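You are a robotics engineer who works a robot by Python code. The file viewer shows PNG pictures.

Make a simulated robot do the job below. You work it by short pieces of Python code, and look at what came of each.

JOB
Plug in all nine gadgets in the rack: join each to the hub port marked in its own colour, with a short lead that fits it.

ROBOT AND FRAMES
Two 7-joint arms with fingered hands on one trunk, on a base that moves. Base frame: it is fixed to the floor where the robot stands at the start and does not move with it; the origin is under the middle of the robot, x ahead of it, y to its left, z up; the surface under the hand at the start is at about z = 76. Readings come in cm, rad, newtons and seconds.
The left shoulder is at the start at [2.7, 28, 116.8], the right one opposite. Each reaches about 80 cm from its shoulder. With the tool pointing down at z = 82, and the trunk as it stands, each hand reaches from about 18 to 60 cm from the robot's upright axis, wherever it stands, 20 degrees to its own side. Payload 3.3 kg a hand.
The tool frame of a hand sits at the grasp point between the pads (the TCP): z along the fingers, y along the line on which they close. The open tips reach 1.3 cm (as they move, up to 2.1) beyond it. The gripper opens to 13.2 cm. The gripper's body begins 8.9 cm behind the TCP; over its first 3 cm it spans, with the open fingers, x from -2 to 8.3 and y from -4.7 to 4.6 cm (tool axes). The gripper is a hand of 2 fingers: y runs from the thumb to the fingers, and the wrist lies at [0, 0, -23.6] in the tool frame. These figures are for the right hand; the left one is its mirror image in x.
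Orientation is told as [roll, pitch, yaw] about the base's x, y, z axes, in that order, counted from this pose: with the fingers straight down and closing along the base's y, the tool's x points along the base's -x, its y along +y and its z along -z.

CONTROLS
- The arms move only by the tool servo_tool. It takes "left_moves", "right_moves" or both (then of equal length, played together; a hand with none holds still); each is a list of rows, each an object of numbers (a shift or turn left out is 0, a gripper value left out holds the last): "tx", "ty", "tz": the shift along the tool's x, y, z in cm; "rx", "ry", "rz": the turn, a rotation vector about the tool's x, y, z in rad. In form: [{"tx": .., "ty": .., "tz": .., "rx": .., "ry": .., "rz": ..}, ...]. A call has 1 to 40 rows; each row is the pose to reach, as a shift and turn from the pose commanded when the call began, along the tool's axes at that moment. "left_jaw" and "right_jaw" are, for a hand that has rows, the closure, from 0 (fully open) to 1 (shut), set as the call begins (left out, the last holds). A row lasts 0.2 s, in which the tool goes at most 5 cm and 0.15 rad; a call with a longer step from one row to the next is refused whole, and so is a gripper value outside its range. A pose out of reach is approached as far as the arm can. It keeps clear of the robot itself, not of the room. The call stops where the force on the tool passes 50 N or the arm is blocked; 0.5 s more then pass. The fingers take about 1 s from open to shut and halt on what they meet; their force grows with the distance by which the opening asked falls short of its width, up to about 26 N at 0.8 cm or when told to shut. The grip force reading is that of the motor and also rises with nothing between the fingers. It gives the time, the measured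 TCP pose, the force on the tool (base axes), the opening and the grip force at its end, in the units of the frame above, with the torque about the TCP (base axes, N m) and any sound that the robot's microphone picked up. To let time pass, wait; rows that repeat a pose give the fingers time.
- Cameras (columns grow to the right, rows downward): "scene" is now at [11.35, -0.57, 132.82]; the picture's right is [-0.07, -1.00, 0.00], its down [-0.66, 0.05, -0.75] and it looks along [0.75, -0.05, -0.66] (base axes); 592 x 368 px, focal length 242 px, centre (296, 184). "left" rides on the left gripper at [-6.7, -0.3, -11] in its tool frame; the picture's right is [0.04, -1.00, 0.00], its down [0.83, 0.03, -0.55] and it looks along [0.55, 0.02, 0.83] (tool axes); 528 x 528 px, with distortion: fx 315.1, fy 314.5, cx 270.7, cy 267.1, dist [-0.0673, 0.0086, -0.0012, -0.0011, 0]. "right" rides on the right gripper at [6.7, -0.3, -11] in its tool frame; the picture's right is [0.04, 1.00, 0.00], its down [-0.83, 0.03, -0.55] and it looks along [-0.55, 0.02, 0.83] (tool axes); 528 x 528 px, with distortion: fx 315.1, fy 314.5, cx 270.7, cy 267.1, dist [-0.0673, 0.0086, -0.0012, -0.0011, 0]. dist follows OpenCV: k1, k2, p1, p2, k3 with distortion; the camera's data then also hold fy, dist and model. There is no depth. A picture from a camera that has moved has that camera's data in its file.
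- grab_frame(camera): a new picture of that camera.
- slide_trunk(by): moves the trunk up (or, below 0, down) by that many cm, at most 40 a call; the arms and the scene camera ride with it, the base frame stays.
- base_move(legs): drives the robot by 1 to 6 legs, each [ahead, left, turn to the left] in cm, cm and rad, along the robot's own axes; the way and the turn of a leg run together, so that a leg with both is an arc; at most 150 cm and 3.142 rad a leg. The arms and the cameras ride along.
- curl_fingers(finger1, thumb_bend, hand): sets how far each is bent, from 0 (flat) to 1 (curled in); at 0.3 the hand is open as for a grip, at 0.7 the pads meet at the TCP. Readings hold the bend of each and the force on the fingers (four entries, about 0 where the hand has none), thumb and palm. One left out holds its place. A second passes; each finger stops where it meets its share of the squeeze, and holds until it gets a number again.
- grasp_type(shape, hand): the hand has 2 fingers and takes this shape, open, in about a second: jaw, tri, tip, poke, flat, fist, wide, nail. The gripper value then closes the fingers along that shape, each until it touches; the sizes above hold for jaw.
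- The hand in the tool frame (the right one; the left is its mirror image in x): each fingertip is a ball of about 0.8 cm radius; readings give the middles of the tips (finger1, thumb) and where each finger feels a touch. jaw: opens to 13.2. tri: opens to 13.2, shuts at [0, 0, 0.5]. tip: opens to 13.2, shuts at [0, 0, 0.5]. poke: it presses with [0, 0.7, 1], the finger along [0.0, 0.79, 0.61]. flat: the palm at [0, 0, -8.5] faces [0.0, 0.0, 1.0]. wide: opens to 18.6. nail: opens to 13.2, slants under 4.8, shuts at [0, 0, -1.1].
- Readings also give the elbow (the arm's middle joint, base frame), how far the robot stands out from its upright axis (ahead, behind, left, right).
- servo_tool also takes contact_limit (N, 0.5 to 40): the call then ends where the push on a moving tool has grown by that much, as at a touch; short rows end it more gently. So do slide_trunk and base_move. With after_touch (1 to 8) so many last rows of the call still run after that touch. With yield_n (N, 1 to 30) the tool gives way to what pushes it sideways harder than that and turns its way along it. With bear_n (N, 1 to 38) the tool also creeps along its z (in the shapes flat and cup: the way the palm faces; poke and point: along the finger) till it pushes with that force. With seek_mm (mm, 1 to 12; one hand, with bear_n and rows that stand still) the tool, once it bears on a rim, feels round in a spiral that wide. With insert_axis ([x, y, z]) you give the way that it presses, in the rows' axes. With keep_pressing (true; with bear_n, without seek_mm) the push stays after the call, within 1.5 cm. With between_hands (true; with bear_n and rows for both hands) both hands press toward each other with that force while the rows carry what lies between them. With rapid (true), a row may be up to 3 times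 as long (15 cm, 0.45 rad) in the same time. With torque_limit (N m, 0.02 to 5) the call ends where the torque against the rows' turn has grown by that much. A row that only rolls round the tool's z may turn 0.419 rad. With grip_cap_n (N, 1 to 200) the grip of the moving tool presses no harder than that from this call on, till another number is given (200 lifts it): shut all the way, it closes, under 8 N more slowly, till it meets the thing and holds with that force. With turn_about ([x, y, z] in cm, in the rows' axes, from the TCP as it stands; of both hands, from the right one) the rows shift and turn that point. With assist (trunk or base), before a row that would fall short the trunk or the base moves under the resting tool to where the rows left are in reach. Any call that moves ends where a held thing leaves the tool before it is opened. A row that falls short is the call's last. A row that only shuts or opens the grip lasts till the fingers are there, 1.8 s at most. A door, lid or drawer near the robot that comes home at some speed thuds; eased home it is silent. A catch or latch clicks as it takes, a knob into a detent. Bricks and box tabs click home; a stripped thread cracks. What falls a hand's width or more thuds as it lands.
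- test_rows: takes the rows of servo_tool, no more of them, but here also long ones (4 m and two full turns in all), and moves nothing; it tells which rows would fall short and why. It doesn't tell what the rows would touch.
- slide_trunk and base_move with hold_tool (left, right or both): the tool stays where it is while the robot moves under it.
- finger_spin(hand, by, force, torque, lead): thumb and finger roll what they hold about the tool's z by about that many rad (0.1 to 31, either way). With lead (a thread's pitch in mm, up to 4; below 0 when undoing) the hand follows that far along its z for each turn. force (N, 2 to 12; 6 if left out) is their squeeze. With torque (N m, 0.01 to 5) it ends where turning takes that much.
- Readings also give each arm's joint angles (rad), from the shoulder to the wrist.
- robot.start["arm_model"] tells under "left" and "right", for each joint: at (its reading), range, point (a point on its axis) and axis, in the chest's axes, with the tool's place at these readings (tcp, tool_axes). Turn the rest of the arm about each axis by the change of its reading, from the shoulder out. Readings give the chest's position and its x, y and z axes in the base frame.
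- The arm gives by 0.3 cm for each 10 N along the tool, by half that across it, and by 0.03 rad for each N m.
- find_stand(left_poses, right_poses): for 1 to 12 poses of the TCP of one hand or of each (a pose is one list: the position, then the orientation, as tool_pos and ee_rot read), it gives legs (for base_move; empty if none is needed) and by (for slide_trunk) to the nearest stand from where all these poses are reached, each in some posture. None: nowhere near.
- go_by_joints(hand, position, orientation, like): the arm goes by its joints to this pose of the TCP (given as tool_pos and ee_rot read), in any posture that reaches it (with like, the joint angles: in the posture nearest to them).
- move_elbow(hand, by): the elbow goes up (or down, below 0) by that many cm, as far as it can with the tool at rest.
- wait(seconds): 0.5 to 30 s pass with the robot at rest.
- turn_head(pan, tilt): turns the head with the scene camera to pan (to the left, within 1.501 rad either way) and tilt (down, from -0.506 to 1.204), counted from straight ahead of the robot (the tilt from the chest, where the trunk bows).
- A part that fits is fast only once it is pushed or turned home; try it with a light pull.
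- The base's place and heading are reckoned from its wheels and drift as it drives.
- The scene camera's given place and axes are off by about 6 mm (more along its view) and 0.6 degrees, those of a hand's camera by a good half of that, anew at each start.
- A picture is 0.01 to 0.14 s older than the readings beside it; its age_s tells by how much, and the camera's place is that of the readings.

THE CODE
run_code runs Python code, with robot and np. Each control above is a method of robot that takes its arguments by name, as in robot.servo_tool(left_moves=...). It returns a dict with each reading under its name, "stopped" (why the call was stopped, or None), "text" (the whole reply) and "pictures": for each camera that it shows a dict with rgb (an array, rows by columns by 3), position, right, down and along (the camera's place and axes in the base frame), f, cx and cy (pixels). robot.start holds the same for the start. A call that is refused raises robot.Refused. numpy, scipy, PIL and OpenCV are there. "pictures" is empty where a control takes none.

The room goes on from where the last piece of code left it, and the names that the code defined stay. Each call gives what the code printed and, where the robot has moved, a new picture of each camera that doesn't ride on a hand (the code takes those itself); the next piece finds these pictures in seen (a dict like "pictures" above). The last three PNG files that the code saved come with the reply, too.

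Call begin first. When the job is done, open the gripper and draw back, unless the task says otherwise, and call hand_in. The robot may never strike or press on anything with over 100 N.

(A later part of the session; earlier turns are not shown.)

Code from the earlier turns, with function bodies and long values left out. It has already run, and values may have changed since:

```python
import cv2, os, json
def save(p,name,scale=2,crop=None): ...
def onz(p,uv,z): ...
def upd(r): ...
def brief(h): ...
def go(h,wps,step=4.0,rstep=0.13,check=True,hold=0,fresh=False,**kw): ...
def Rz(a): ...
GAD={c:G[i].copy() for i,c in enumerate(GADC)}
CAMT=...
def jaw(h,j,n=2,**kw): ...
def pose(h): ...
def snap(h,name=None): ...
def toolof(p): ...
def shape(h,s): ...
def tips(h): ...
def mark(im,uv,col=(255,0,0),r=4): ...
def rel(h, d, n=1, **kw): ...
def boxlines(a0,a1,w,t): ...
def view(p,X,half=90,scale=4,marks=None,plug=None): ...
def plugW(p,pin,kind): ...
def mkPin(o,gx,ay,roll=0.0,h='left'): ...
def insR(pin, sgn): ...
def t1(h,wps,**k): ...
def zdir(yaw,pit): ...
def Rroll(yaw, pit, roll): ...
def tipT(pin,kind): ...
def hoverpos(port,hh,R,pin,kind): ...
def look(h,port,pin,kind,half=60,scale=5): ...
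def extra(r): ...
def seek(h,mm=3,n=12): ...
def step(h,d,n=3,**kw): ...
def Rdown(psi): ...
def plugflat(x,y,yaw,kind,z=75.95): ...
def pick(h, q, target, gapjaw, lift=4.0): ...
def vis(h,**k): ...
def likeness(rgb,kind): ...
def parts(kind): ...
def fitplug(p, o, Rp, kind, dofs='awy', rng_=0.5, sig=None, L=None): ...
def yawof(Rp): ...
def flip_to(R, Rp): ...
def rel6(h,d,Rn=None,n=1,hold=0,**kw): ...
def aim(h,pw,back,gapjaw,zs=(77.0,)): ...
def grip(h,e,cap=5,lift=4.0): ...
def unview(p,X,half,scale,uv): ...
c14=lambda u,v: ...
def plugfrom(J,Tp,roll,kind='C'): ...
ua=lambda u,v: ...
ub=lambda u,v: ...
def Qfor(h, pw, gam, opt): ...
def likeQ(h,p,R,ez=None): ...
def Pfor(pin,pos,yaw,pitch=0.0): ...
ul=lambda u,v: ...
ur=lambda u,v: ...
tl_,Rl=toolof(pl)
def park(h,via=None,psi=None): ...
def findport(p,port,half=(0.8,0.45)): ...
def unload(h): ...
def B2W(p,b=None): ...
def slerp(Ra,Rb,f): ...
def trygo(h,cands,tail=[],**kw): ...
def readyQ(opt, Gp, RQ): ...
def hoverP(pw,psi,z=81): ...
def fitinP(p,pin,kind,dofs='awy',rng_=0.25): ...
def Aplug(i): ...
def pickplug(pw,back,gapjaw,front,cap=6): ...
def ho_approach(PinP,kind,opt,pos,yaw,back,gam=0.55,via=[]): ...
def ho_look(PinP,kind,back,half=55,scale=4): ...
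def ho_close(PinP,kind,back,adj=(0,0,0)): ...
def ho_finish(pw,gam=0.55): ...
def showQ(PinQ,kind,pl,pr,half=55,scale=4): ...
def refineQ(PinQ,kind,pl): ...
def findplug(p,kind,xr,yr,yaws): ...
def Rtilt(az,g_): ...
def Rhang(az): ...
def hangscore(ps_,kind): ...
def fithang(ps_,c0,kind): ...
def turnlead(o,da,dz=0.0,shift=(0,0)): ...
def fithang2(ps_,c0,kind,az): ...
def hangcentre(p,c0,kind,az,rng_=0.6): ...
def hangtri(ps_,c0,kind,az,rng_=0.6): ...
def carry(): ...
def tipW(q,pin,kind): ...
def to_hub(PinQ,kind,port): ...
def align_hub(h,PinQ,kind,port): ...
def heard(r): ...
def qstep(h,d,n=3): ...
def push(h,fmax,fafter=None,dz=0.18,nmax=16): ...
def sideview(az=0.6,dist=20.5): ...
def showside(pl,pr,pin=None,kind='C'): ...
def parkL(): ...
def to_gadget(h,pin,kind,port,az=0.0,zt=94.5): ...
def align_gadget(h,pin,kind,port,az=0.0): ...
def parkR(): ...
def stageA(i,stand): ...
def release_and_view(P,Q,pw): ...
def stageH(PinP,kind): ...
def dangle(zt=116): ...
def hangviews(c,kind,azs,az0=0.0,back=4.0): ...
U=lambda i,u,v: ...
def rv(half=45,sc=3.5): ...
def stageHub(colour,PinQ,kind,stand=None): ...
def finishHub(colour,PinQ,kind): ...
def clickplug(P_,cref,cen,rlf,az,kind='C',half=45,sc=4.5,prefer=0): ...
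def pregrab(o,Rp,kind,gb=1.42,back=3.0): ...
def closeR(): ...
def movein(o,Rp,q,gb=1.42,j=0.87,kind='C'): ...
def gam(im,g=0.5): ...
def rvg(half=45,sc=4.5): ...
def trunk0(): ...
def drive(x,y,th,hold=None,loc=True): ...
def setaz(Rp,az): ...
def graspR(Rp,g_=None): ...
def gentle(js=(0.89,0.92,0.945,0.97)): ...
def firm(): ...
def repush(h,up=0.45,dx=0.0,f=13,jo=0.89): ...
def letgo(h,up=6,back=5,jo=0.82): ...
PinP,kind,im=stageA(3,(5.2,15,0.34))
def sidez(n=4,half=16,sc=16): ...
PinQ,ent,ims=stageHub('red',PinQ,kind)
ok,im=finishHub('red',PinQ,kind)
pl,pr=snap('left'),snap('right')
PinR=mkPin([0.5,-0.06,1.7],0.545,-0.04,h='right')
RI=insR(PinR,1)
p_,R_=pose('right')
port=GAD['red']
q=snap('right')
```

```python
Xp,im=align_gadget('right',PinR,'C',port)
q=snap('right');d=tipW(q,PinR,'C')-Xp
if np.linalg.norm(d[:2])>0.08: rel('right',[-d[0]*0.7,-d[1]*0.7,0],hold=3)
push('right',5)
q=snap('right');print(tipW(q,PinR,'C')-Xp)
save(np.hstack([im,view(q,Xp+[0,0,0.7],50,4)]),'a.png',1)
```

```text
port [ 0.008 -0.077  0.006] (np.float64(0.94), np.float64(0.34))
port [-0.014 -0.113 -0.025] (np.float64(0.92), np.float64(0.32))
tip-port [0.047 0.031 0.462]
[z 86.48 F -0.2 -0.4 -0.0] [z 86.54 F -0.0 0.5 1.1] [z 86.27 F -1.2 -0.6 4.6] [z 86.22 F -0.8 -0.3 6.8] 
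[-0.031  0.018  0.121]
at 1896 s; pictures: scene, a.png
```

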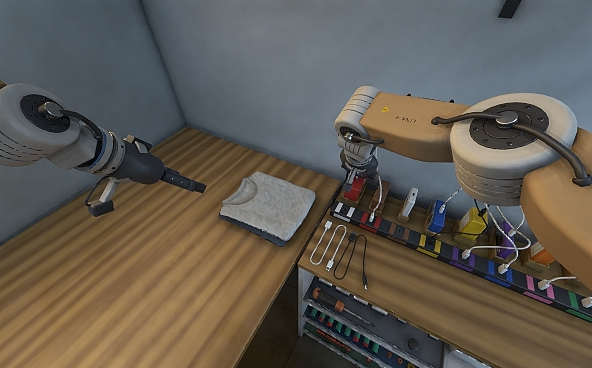

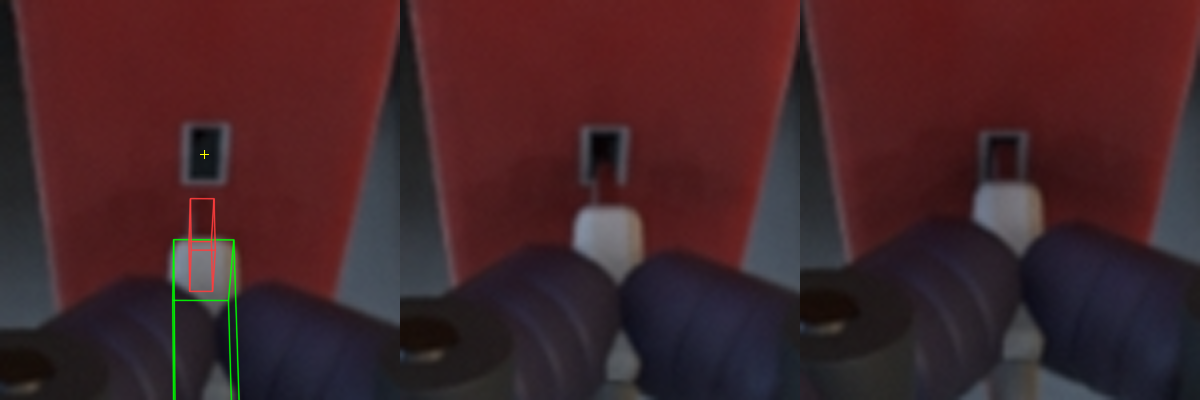

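```python
qstep('right',[0,0,0.4]);rel('right',[-0.04,-0.08,0],hold=3)
q0=snap('right')
push('right',6,dz=0.15)
q=snap('right');print(tipW(q,PinR,'C')-Xp)
save(gam(np.hstack([view(q0,Xp+[0,0,0.3],25,8),view(q,Xp+[0,0,0.3],25,8)]),0.7),'a.png',1)
```

```text
[z 86.21 F -1.1 -0.1 0.4] [z 86.30 F -0.2 1.2 2.0] [z 86.27 F 0.1 0.9 5.2] [z 86.23 F -1.0 -0.1 7.3] 
[-0.007 -0.021 -0.035]
at 1899 s; pictures: scene, a.png
```

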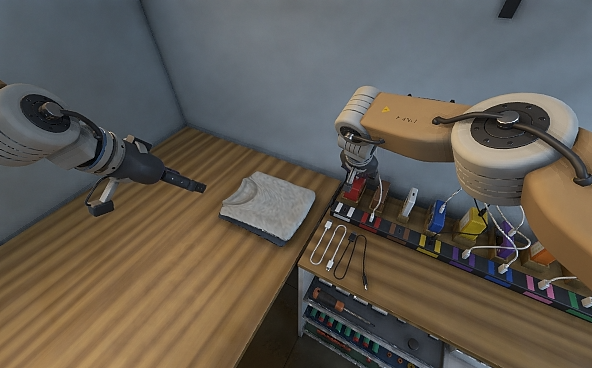

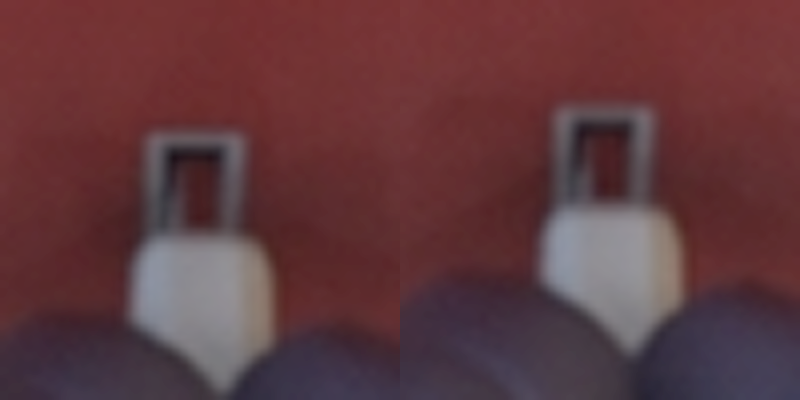

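```python
qstep('right',[0,0,0.7])
PinR=mkPin([0.5,-0.05,1.72],0.545,-0.04,h='right')
Xp=Xp.copy()
RI=Rz(0.09)@insR(PinR,1)
for k in range(2):
    q=snap('right');tv,Rv=toolof(q)
    rel6('right',hoverpos(Xp,0.35,RI,PinR,'C')-tv,RI,n=2,hold=3,contact_limit=3)
q=snap('right');print(tipW(q,PinR,'C')-Xp)
save(gam(np.hstack([view(q,Xp+[0,0,0.3],25,8,[(Xp,(255,255,0))],plugW(q,PinR,'C')),view(q,Xp+[0,0,0.3],25,8)]),0.7),'a.png',1)
```

```text
[z 86.62 F -0.2 0.2 -0.3] [-0.07  -0.031  0.275]
at 1903 s; pictures: scene, a.png
```

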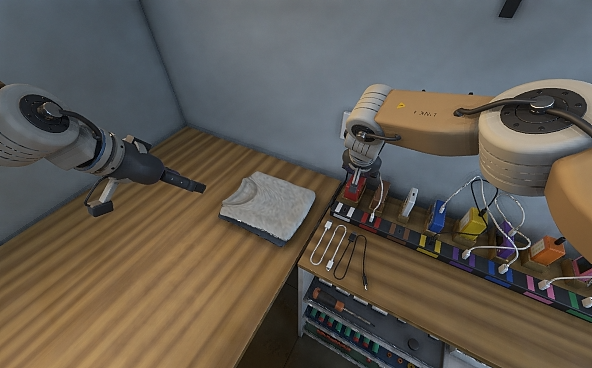

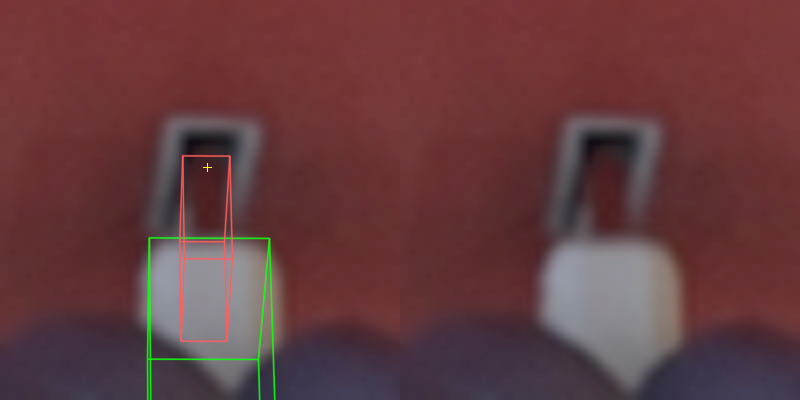

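```python
push('right',6,dz=0.15)
q=snap('right');print(tipW(q,PinR,'C')-Xp)
save(gam(np.hstack([view(q,Xp+[0,0,0.3],25,8,[(Xp,(255,255,0))],plugW(q,PinR,'C')),view(q,Xp+[0,0,0.3],25,8)]),0.7),'a.png',1)
```

```text
[z 86.51 F 0.5 0.5 2.1] [z 86.33 F 0.2 -0.3 3.9] [z 86.28 F -0.3 -0.4 5.0] [z 86.07 F -0.1 1.0 6.7] 
[-0.106 -0.023 -0.054]
at 1906 s; pictures: scene, a.png
```

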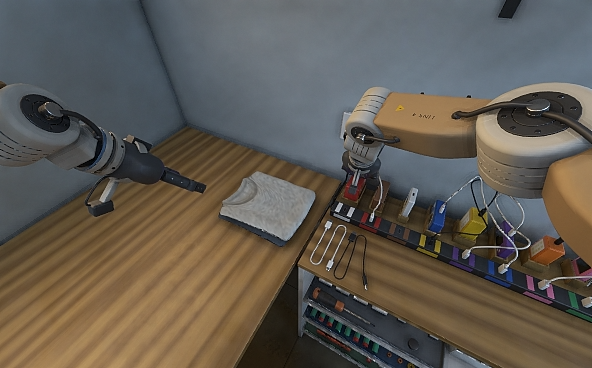

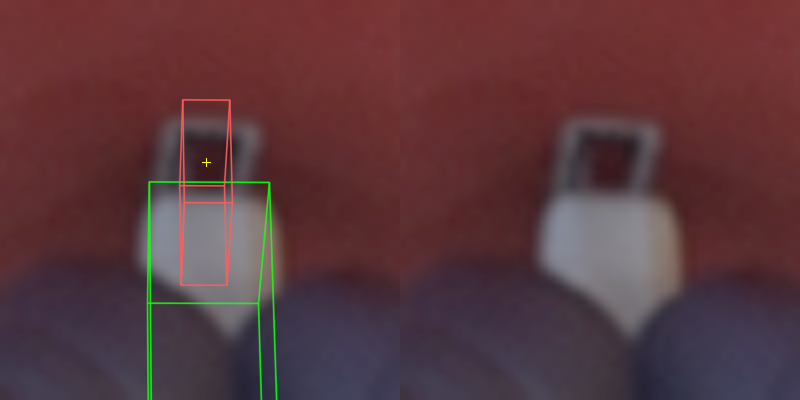

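```python
sn=push('right',14,15)
q=snap('right');print(sn,tipW(q,PinR,'C')-Xp)
r=upd(robot.wait(seconds=0.5));print(r.get('right_touch'),r['right_finger forces'],r['right_finger_gap'])
save(gam(np.hstack([view(q,Xp+[0,0,0.3],25,8,[(Xp,(255,255,0))],plugW(q,PinR,'C')),view(q,Xp+[0,0,0.3],25,8),view(q,Xp+[0,0,0.7],50,4)]),0.7),'a.png',1)
```

```text
[z 85.99 F -0.6 -0.0 9.7] [z 85.74 F -0.3 -0.2 8.2 ['heard: snap']] [z 85.61 F -0.1 -0.9 9.3] [z 85.58 F -0.3 -0.5 11.8] [z 85.47 F -1.2 -0.6 13.5] [z 85.44 F -2.3 -1.6 17.0] 
True [-0.063 -0.058 -0.643]
[[-0.04, 0.33, 0.44], [0.05, -0.46, 0.35]] [23.1, 0.0, 0.0, 0.0, 25.2, 0.0] 0.01
at 1910 s; pictures: scene, a.png
```

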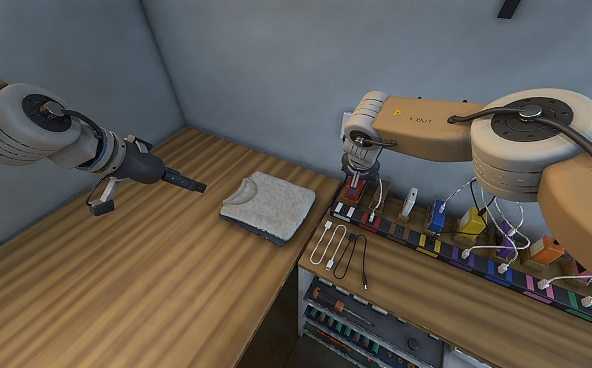

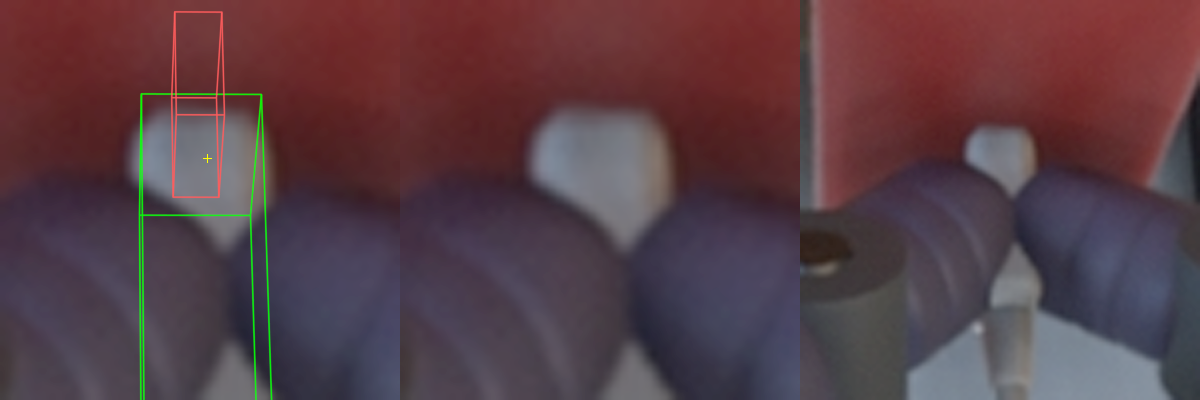

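```python
letgo('right',up=5,back=7,jo=0.84)
q=snap('right');s=snap('scene')
save(np.hstack([q['rgb'],cv2.resize(view(s,[63,30,90],44,6),(528,528))]),'a.png',1)
```

```text
step [0.  0.  0.8] pos [66.867 32.726 85.63 ] F [-0.49, -1.2, 4.15] M [-0.04, -0.02, -0.02] [] 
step [0.    0.    0.208] pos [66.916 32.685 85.67 ] F [-0.75, -0.36, -0.26] M [0.0, -0.01, 0.02] [] 
right t 1918.3 pos [62.14, 33.31, 96.82] rot [0.05, -0.544, 0.08] F [0.7, -0.4, 0.5] gap 2.15 gf 0.1 stop None
at 1918 s; pictures: scene, a.png
```

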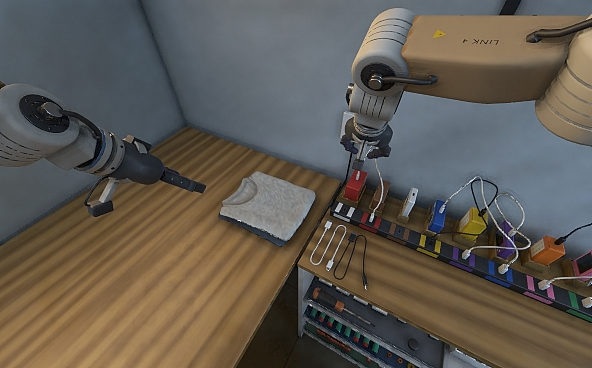

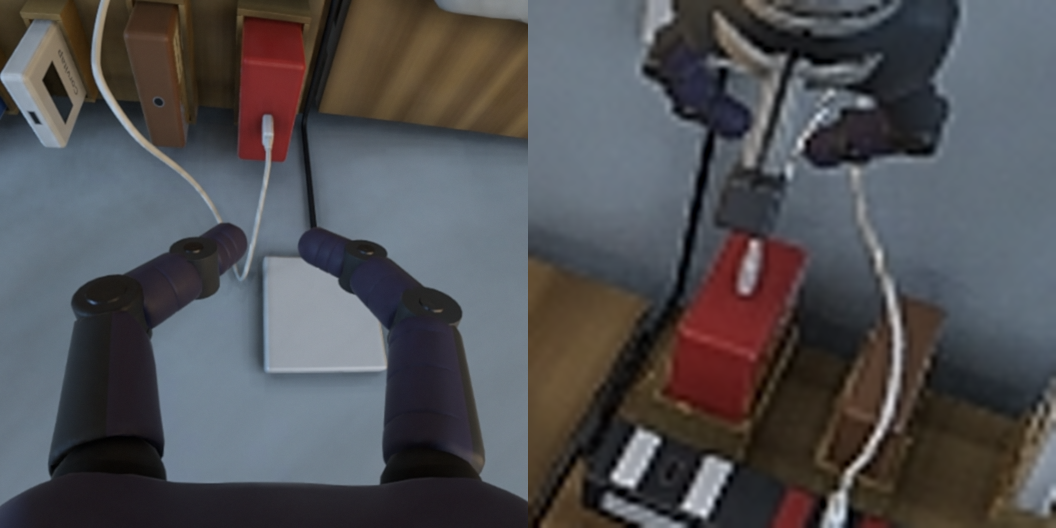

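```python
p_,R_=pose('right');assert trygo('right',[[(p_+[-5,0,3],R_),(np.array([53,18,100.]),R_)]],step=2)
drive(6.5,18.5,0.1,hold='right');trunk0()
def peekpose(h,X,az,el,dist,off=0.45):
    # camera looks at X from azimuth az, el below the horizontal; X appears 'off' rad away from the fingers
    g_=np.pi/2-el-0.58+off
    R=Rtilt(az,g_)@(Rz(np.pi) if h=='left' else np.eye(3))
    d=np.array([np.cos(az)*np.cos(el),np.sin(az)*np.cos(el),-np.sin(el)])
    return np.array(X)-d*dist-R@CAMT[h][0],R
jaw('right',0.9)
X=GAD['blue']+[0,0,0.5]
T,R=peekpose('right',X,0.0,0.42,19,0.3);print(T,t1('right',[(T+[-4,0,3],R),(T,R)]))
assert trygo('right',[[(T+[-4,0,3],R),(T,R)]],step=2)
q=snap('right');save(np.hstack([gam(view(q,X,33,8),0.7),q['rgb']]),'a.png',1)
```

```text
W corr [-0.065 -0.303 -0.006] [('scene', 210), ('left', 132), ('right', 139)]
base [ 6.967 17.993  0.101]
trunk -1.9000000000000021
[62.797 10.091 88.717] every row is in reach
at 1932 s; pictures: scene, a.png
```

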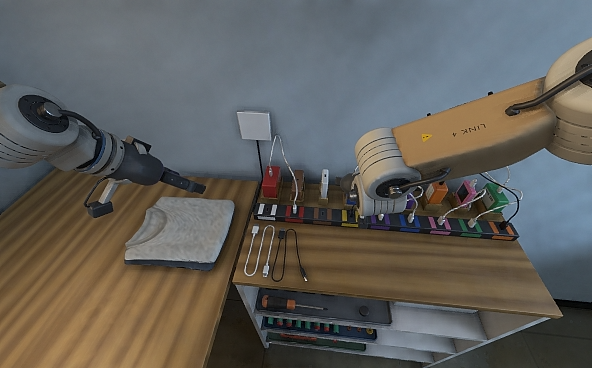

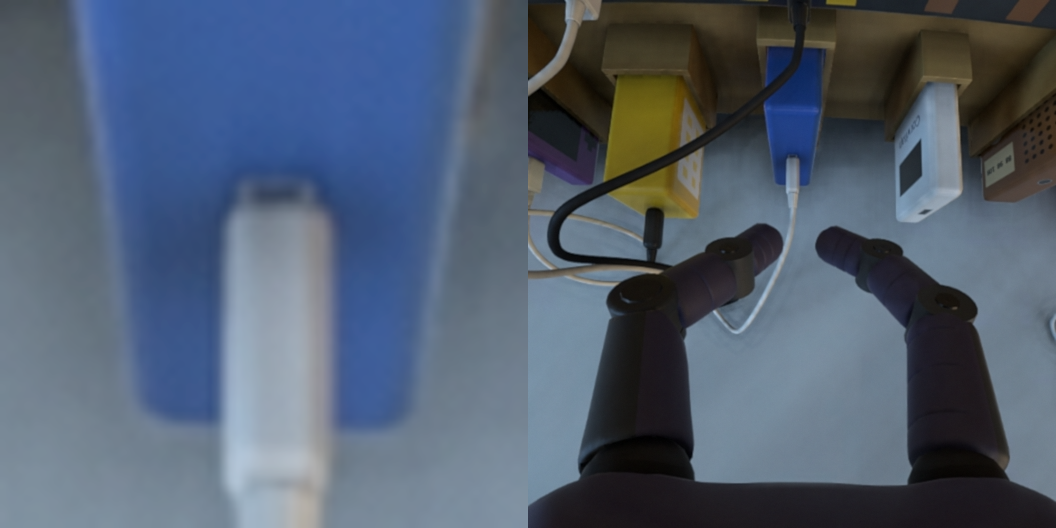

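```python
assert trygo('right',[[(T+[-5,0,4],R),(np.array([50,-2,97.]),R)]],step=2)
jaw('left',0.9)
Tl,Rl=peekpose('left',X,-0.75,0.45,20,0.3);print(Tl,t1('left',[(Tl+[-6,4,6],Rl),(Tl,Rl)]))
assert trygo('left',[[(Tl+[-6,4,6],Rl),(Tl,Rl)]],step=2)
ql=snap('left');save(np.hstack([gam(view(ql,X,33,8),0.7),ql['rgb']]),'a.png',1)
```

```text
no path ['right hand would fall short: row 6 (row 6: joint 4 at its end (1 is at the shoulder); short by 2.5 cm and 0.0 rad; the last pose is in reach with the trunk moved by 5.0 cm; with assist the robot looks']
Traceback (most recent call last):
  File "code224", line 1, in <module>
    assert trygo('right',[[(T+[-5,0,4],R),(np.array([50,-2,97.]),R)]],step=2)
           ~~~~~^^^^^^^^^^^^^^^^^^^^^^^^^^^^^^^^^^^^^^^^^^^^^^^^^^^^^^^^^^^^^
AssertionError
at 1932 s; pictures: scene
```

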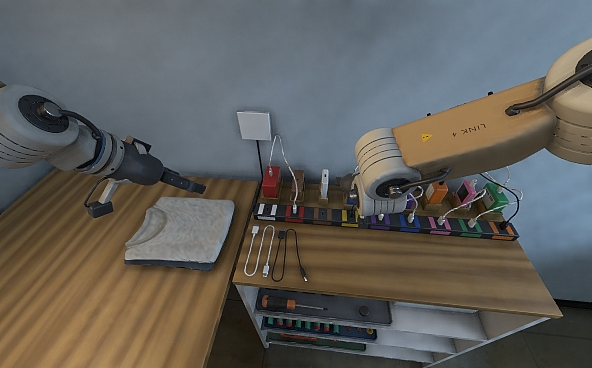

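```python
assert trygo('right',[[(T+[-6,0,4],R),(np.array([53,6,97.]),Rtilt(0.2,0.45)),(B2W([45,-20,99]),Rdown(0.1))]],step=2)
jaw('left',0.9)
Tl,Rl=peekpose('left',X,-0.75,0.45,20,0.3);print(Tl,t1('left',[(Tl+[-6,4,6],Rl),(Tl,Rl)]))
assert trygo('left',[[(Tl+[-6,4,6],Rl),(Tl,Rl)]],step=2)
ql=snap('left');save(np.hstack([gam(view(ql,X,33,8),0.7),ql['rgb']]),'a.png',1)
```

```text
[63.302 13.215 89.288] every row is in reach
at 1942 s; pictures: scene, a.png
```

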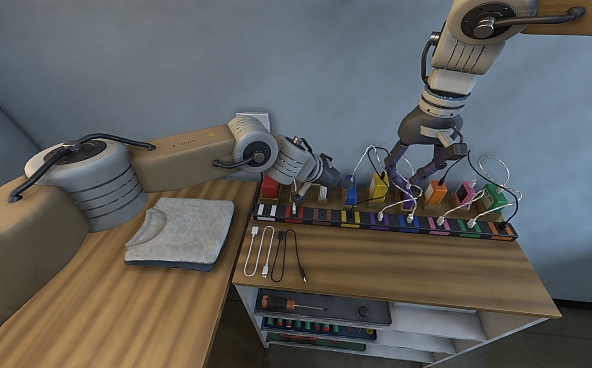

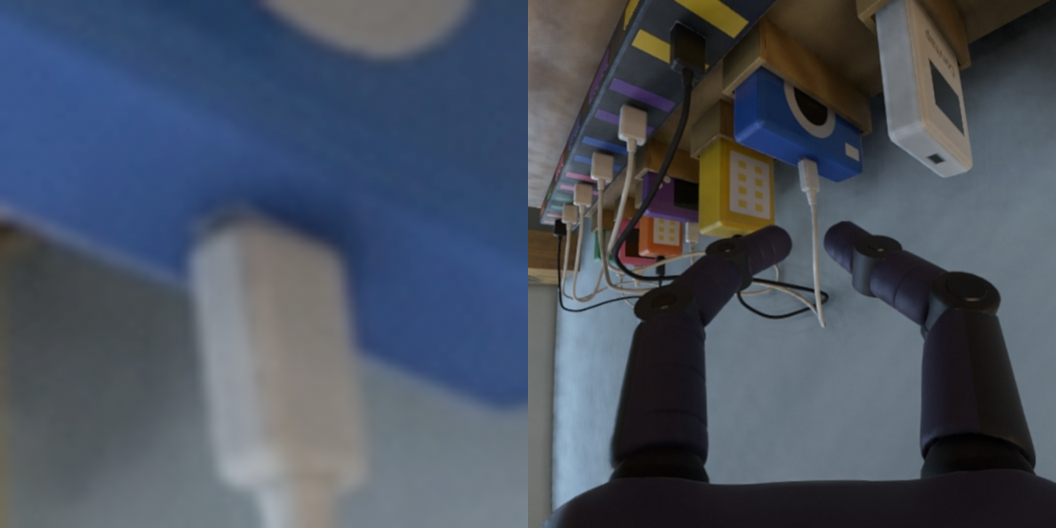

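```python
assert trygo('left',[[(Tl+[-5,4,4],Rl),(Tl+[-10,10,9],Rl)]],step=2)
jaw('left',0.82);parkL()
jaw('right',0.87)
Pn=mkPin([0.75,0,1.7],0.55,0,h='right');RI=insR(Pn,1);port=GAD['blue']
Tg=hoverpos(port,-0.55,RI,Pn,'C');print(Tg)
assert trygo('right',[[(np.array([54,8,97.]),Rtilt(0,0.4)),(Tg+[-5,0,8],RI),(Tg+[-2.2,0,2.5],RI)]],tail=[(Tg,RI)],step=2)
q=snap('right');save(np.hstack([gam(view(q,port+[0,0,1],53,5,None,(port+[0,0,0.12],Rhang(0),'C')),0.7)[:528,:528],q['rgb']]),'a.png',1)
```

```text
[67.167  9.791 84.402]
at 1952 s; pictures: scene, a.png
```

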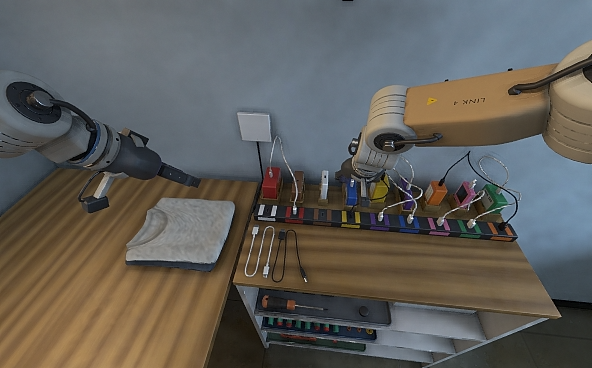

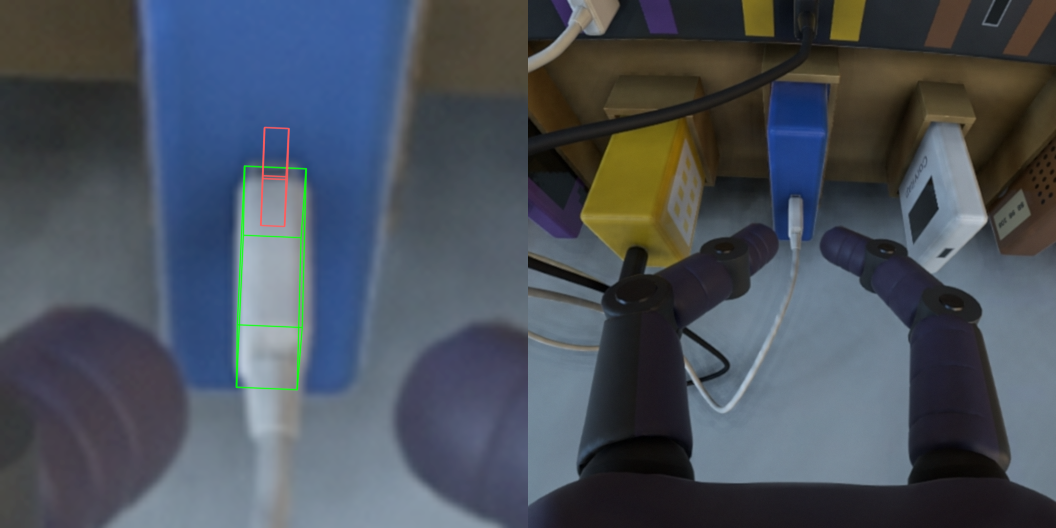

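```python
q=snap('right');tv,Rv=toolof(q)
r=rel6('right',Tg+[0,0.03,0.08]-tv,RI,n=4,hold=3,contact_limit=3)
jaw('right',1.0,n=4,grip_cap_n=5);r=jaw('right',1.0,n=3,grip_cap_n=200);print(r['right_finger_gap'],r.get('right_touch'),r['right_finger forces'])
Xv=port+[0.06,0,0.3];ims=[gam(view(snap('right'),Xv,25,6),0.7)]
for i in range(8):
    r,F=qstep('right',[-0.06,0,-0.12])
    if F[2]>9: break
print();ims.append(gam(view(snap('right'),Xv,25,6),0.7))
for i in range(3):
    r,F=qstep('right',[-0.1,0,-0.04])
    if F[0]>5: break
print();ims.append(gam(view(snap('right'),Xv,25,6),0.7))
save(np.hstack(ims),'a.png',1.2)
```

```text
0.33 [[-0.02, 0.29, 0.48], [-0.01, -0.34, 0.43]] [23.2, 0.0, 0.0, 0.0, 23.2, 0.1]
[z 84.43 F 0.6 0.0 0.4] [z 84.32 F 1.7 -0.2 2.5] [z 84.30 F 1.6 -0.2 5.1] [z 84.28 F 2.5 0.4 7.1] [z 84.18 F 2.4 0.3 8.2] [z 84.14 F 3.7 0.0 10.7] 
[z 84.13 F 3.7 0.1 11.8] [z 84.16 F 6.5 0.4 11.3]
at 1962 s; pictures: scene, a.png
```

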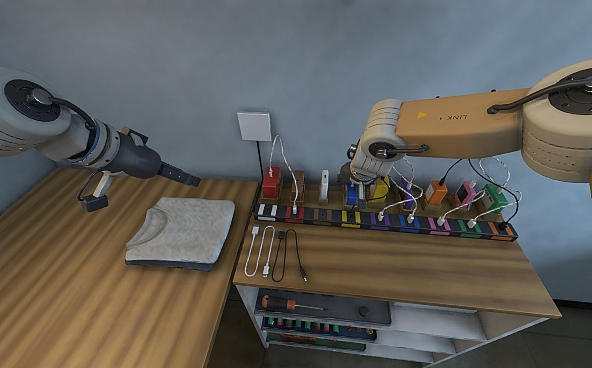

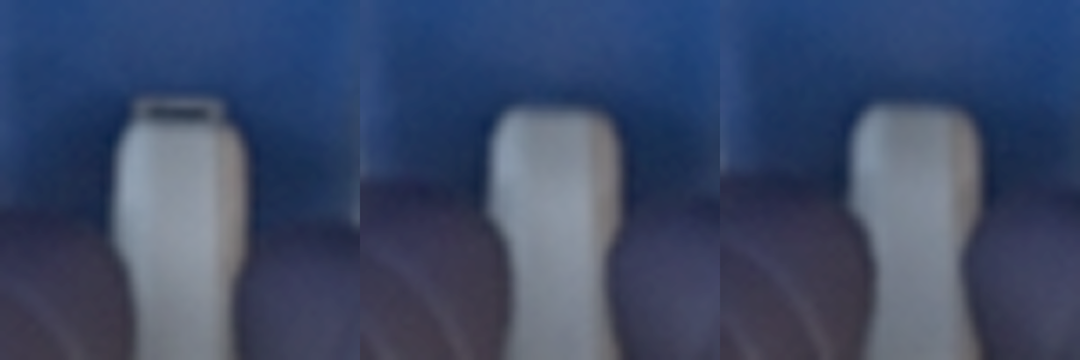

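```python
for i in range(3):
    r,F=qstep('right',[0.12,0,-0.03])
    if F[0]<2.5: break
print();ims=[gam(view(snap('right'),Xv,25,6),0.7)]
unload('right');jaw('right',0.87,n=3);upd(robot.wait(seconds=1));ims.append(gam(view(snap('right'),Xv,25,6),0.7))
p_,R_=pose('right');go('right',[(p_+[-2.2,0,2.5],R_),(p_+[-6,0.5,9],R_)],step=1.2,hold=2,fresh=True,contact_limit=4)
ims.append(gam(view(snap('right'),Xv,25,6),0.7))
save(np.hstack(ims),'a.png',1.2)
```

```text
[z 84.16 F 5.2 -0.3 11.4] [z 84.08 F 2.9 -0.5 13.2] [z 84.07 F 0.0 -0.8 13.6] 
step [0.    0.    0.679] pos [67.078  9.8   84.22 ] F [0.82, -0.16, 2.54] M [-0.01, -0.06, 0.0] [] 
step [0.    0.    0.127] pos [67.058  9.8   84.25 ] F [2.25, 0.12, 0.02] M [0.01, -0.03, 0.0] []
at 1973 s; pictures: scene, a.png
```

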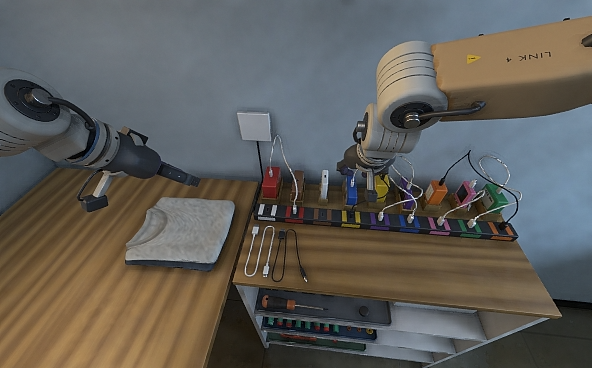

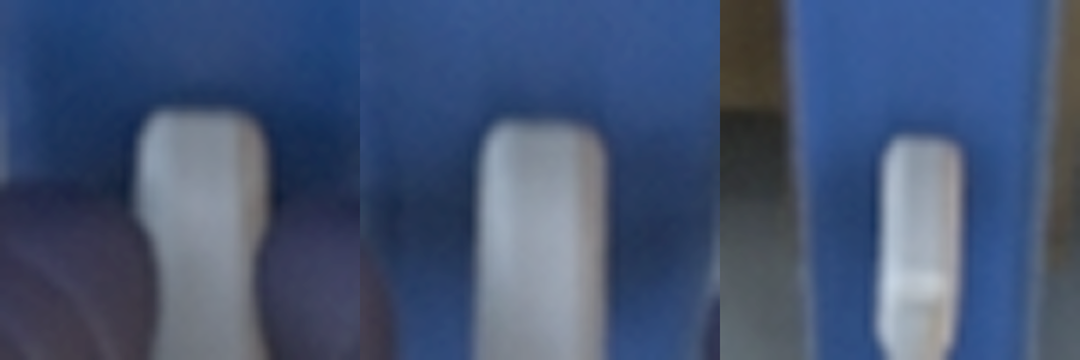

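```python
p_,R_=pose('right');assert trygo('right',[[(p_+[-5,0,4],Rtilt(0,0.4))]],step=2)
parkR();trunk0()
drive(5.2,17.5,0.45)
shape('right','nail');jaw('right',0.82)
pw=Aplug(2);kind=pw[2];hoverP(pw,yawof(pw[1]))
p=snap('right')
save(np.hstack([gam(view(p,pw[0],88,3),0.7),p['rgb']]),'a.png',1)
```

```text
W corr [0.091 0.305 0.003] [('scene', 196), ('left', 75), ('right', 122)]
base [ 4.944 18.073  0.449]
at 1985 s; pictures: scene, a.png
```

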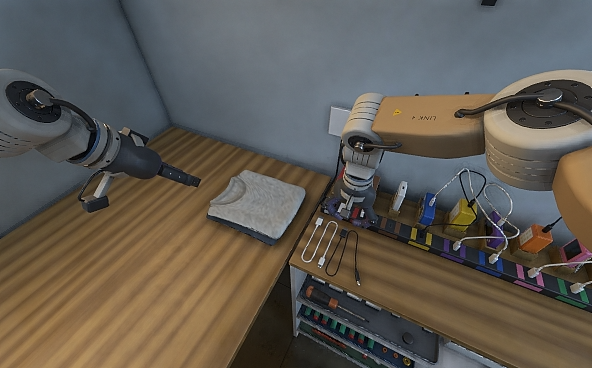

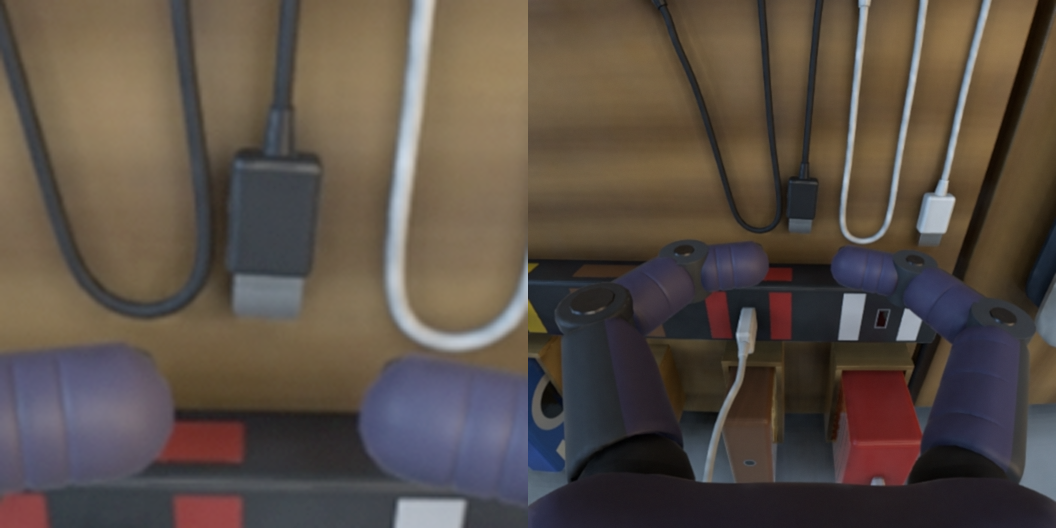

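```python
p=vis('right')
pts={k:onz(p,unview(p,pw[0],88,3,uv),76.12) for k,uv in dict(in1=(203,215),out1=(60,215),in2=(193,130),out2=(35,130),bend=(135,313),w1=(398,215)).items()}
print(pts)
Cm=(pts['in2']+pts['out2'])/2;Cm[0]=52.0
Rs=Rdown(1.15)
p_,R_=pose('right')
assert trygo('right',[[(p_+[-1,0,1.5],R_),(np.array([Cm[0],Cm[1],81.5]),Rs)]],tail=[(np.array([Cm[0],Cm[1],77.5]),Rs),(np.array([Cm[0],Cm[1]-3,77.5]),Rs)],step=1.5,rstep=0.1)
shape('right','tip');jaw('right',1.0,n=6,grip_cap_n=5)
p=snap('right');save(p['rgb'],'a.png',1.3)
```

```text
{'in1': array([53.123, 26.817, 76.12 ]), 'out1': array([53.166, 24.268, 76.12 ]), 'in2': array([51.601, 26.673, 76.12 ]), 'out2': array([51.641, 23.987, 76.12 ]), 'bend': array([55.103, 25.499, 76.12 ]), 'w1': array([53.048, 30.284, 76.12 ])}
at 1996 s; pictures: scene, a.png
```

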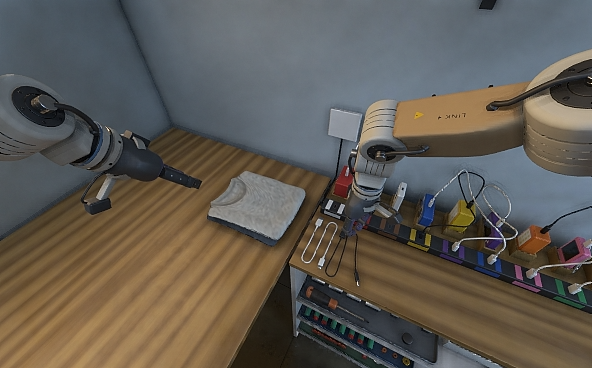

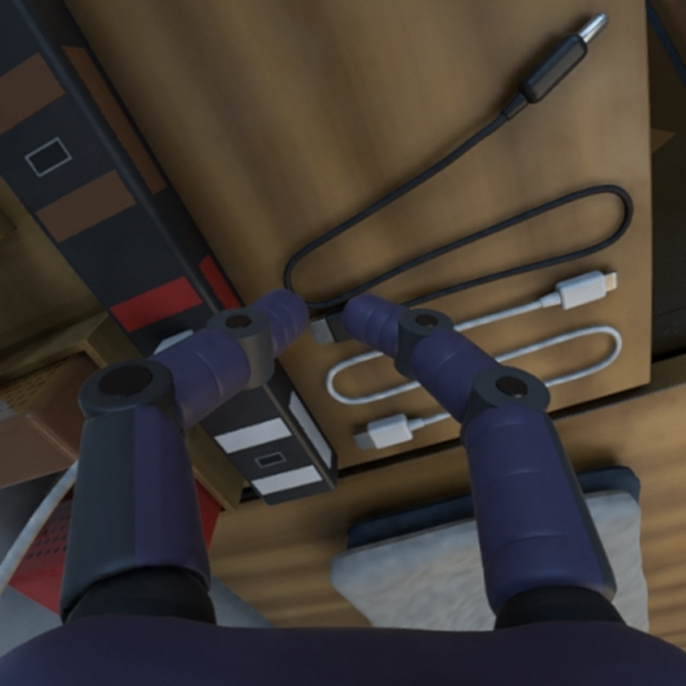

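```python
r=jaw('right',1.0,n=4,grip_cap_n=10);print(r['right_finger_gap'])
p=vis('right');tv,Rv=toolof(p)
rel('right',[Cm[0]-tv[0],Cm[1]+0.1-tv[1],78.0-tv[2]],n=3,hold=2,contact_limit=3)
p1=snap('right')
r=rel('right',[0,0,-1.2],n=8,contact_limit=1.5);brief('right')
rel('right',[0,0,0.1],hold=1);brief('right')
p2=snap('right')
r=rel('right',[0.3,-2.6,0],n=8,hold=1,contact_limit=6);brief('right')
p3=snap('right')
rel('right',[0,0.3,4],n=4,hold=2)
p4=snap('right')
save(np.vstack([np.hstack([p1['rgb'],p2['rgb']]),np.hstack([p3['rgb'],p4['rgb']])]),'a.png',1)
```

```text
0.0
STOPPED stopped in row 5 (right hand): the force on the tool changed by as much as was asked; the commanded pose now lies on the row's line, as far along as the tool got
right t 2001.3 pos [50.75, 26.22, 77.39] rot [-0.003, -0.003, 1.167] F [-0.7, -0.9, 1.5] gap 0.0 gf 9.9 stop stopped in row 5 (right hand): the force on the tool changed by as much as was asked; the commanded pose now lies on the row's line, as far along as the tool got
right t 2001.8 pos [50.71, 26.34, 77.42] rot [-0.003, -0.003, 1.167] F [0.8, 0.5, 0.3] gap 0.0 gf 10.0 stop None
right t 2003.8 pos [50.94, 23.73, 77.45] rot [-0.003, -0.005, 1.167] F [0.3, 0.4, 1.2] gap 0.0 gf 10.1 stop None
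at 2006 s; pictures: scene, a.png
```

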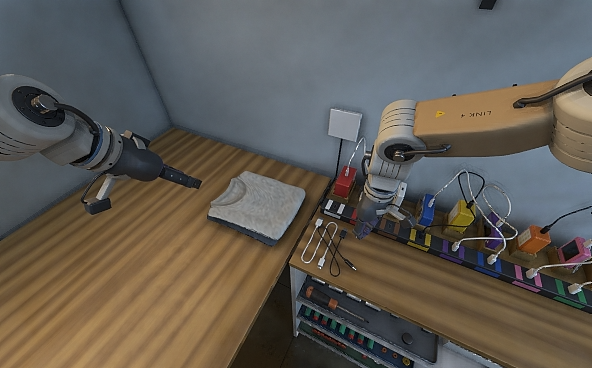

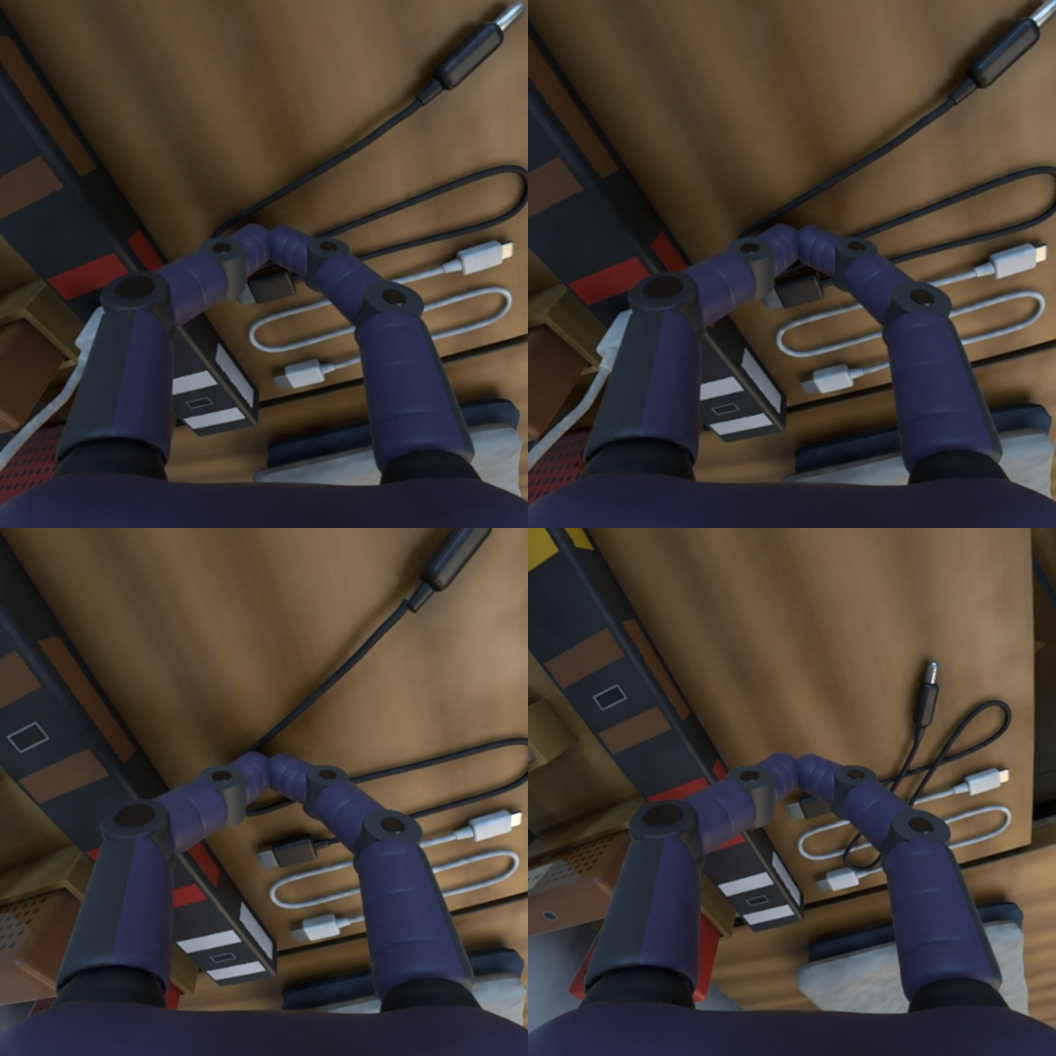

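```python
jaw('right',0.8,n=3)
assert trygo('right',[[(np.array([50,26,85.]),Rdown(0.6)),(np.array([50.5,28,85.]),Rdown(0.1))]],step=2,rstep=0.1)
upd(robot.wait(seconds=3))
p=vis('right');save(gam(p['rgb'],0.75),'a.png',2)
```

```text
at 2014 s; pictures: scene, a.png
```

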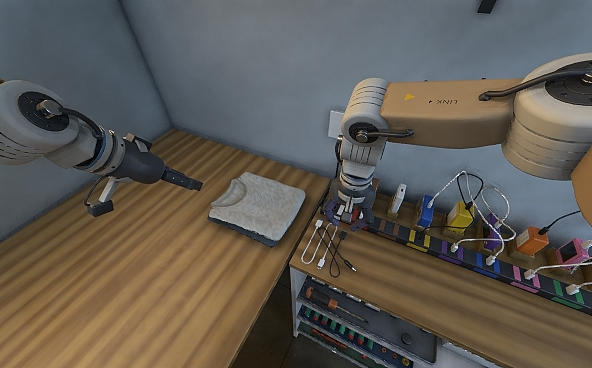

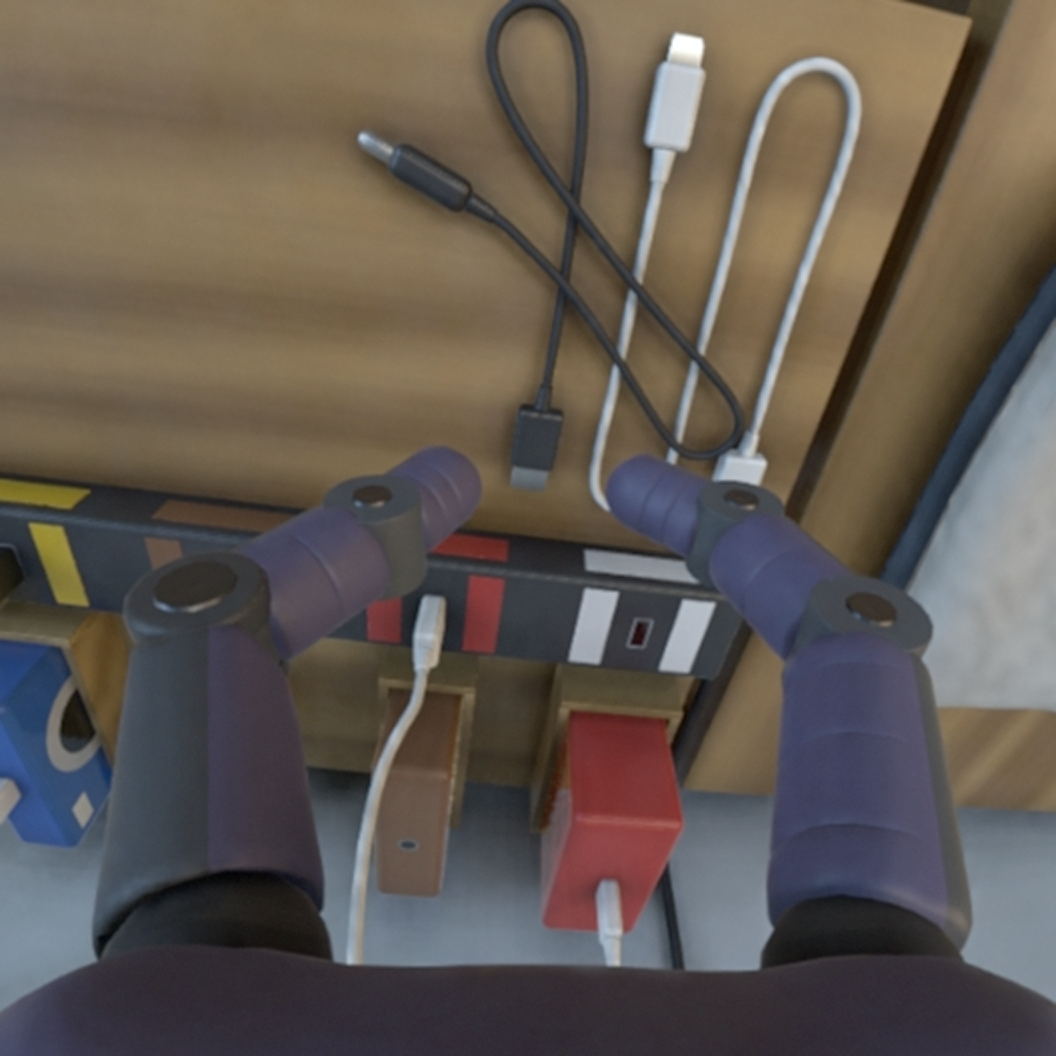

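```python
pw=findplug(p,'Ab',(52.5,55.5),(26.5,29.5),np.arange(-0.3,0.31,0.1));print(pw[0],yawof(pw[1]))
Cm=pw[0]-pw[1][:,0]*1.05
jaw('right',1.0,n=6,grip_cap_n=5)
assert trygo('right',[[(np.array([Cm[0],Cm[1],80.]),Rdown(0))]],step=2)
p=vis('right');tv,Rv=toolof(p)
rel('right',[Cm[0]-tv[0],Cm[1]-tv[1],78.6-tv[2]],n=2,hold=2,contact_limit=3)
p1=snap('right')
r=rel('right',[0,0,-1.0],n=10,contact_limit=1.5);print(pose('right')[0],r['right_force'] if 'right_force' in r else '')
brief('right')
r=rel('right',[0,-1.4,0],n=8,hold=1,contact_limit=6);brief('right')
p3=snap('right')
rel('right',[0,0,0.6],n=6);rel('right',[0,0,3],n=3,hold=2)
shape('right','nail');jaw('right',0.82,n=4,grip_cap_n=200)
p4=snap('right')
save(gam(np.hstack([p1['rgb'],p3['rgb'],p4['rgb']]),0.75),'a.png',1)
```

```text
find score 37.1 of 38.5 [54.   28.   76.34] -0.1
[54.   28.   76.34] -0.09999999999999996
STOPPED stopped in row 6 (right hand): the force on the tool changed by as much as was asked; the commanded pose now lies on the row's line, as far along as the tool got
[52.964 28.144 78.24 ] 
right t 2020.6 pos [51.79, 29.02, 78.24] rot [0.0, 0.0, 0.016] F [0.2, -0.3, -0.1] gap 0.0 gf 5.1 stop stopped in row 6 (right hand): the force on the tool changed by as much as was asked; the commanded pose now lies on the row's line, as far along as the tool got
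right t 2022.5 pos [51.96, 27.66, 78.24] rot [0.0, -0.001, 0.016] F [1.5, 0.2, 1.4] gap 0.0 gf 4.7 stop None
at 2029 s; pictures: scene, a.png
```

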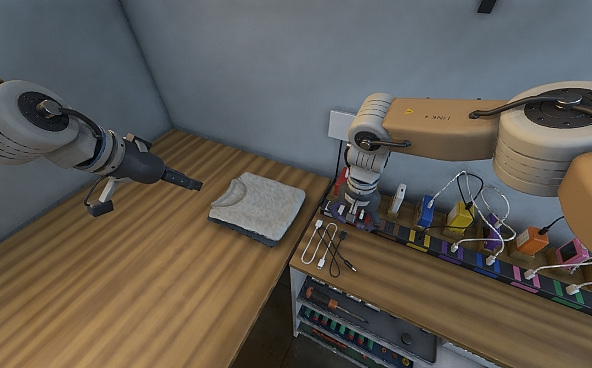

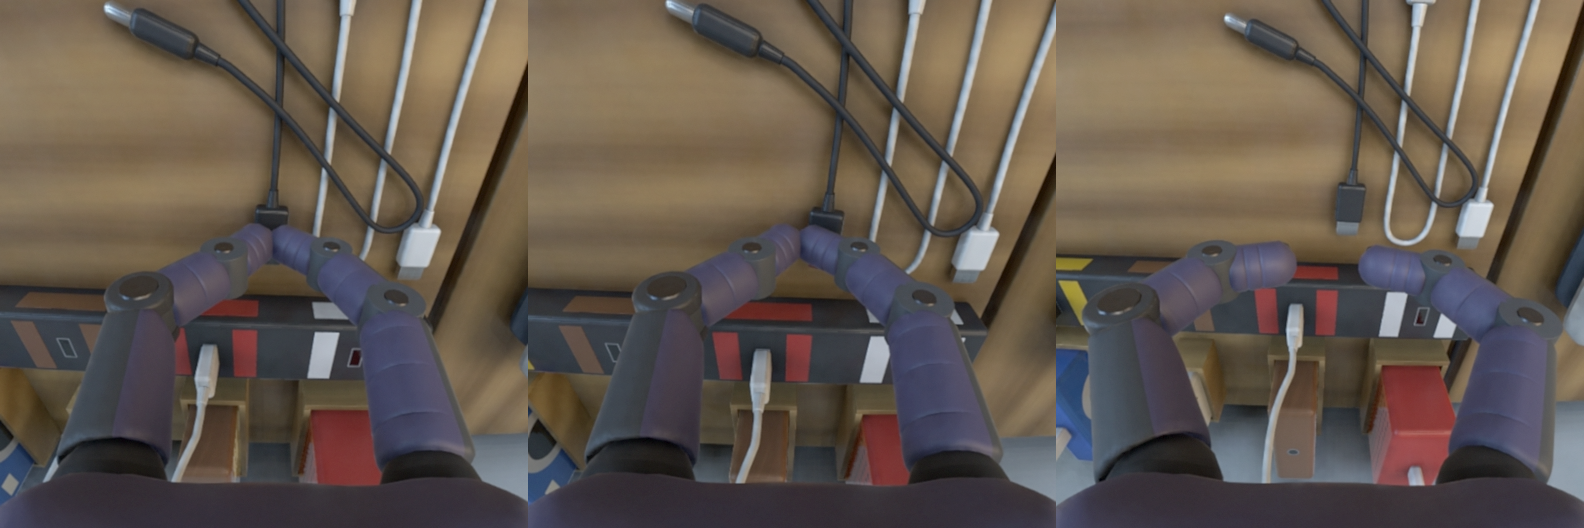

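```python
shape('right','tip');jaw('right',1.0,n=8,grip_cap_n=5)
p=vis('right');tv,Rv=toolof(p)
rel('right',[Cm[0]-tv[0],Cm[1]-tv[1],78.45-tv[2]],n=3,hold=2,contact_limit=4)
push('right',2.2,dz=0.1,nmax=8)
p1=snap('right')
r=rel('right',[0,-1.5,0],n=8,hold=1,contact_limit=8);brief('right')
p3=snap('right')
rel('right',[0,0,0.6],n=6);rel('right',[0,0,3],n=3,hold=2)
shape('right','nail');jaw('right',0.82,n=4,grip_cap_n=200)
p4=snap('right')
save(gam(np.hstack([p1['rgb'],p3['rgb'],p4['rgb']]),0.75),'a.png',1)
```

```text
[z 78.30 F 0.4 -0.4 0.4] [z 78.26 F -0.1 0.3 1.3] [z 78.23 F 0.3 0.0 3.4] 
right t 2043.6 pos [51.79, 27.53, 78.14] rot [0.0, -0.001, 0.016] F [-0.1, 0.1, 2.1] gap 0.0 gf 5.3 stop None
at 2051 s; pictures: scene, a.png
```

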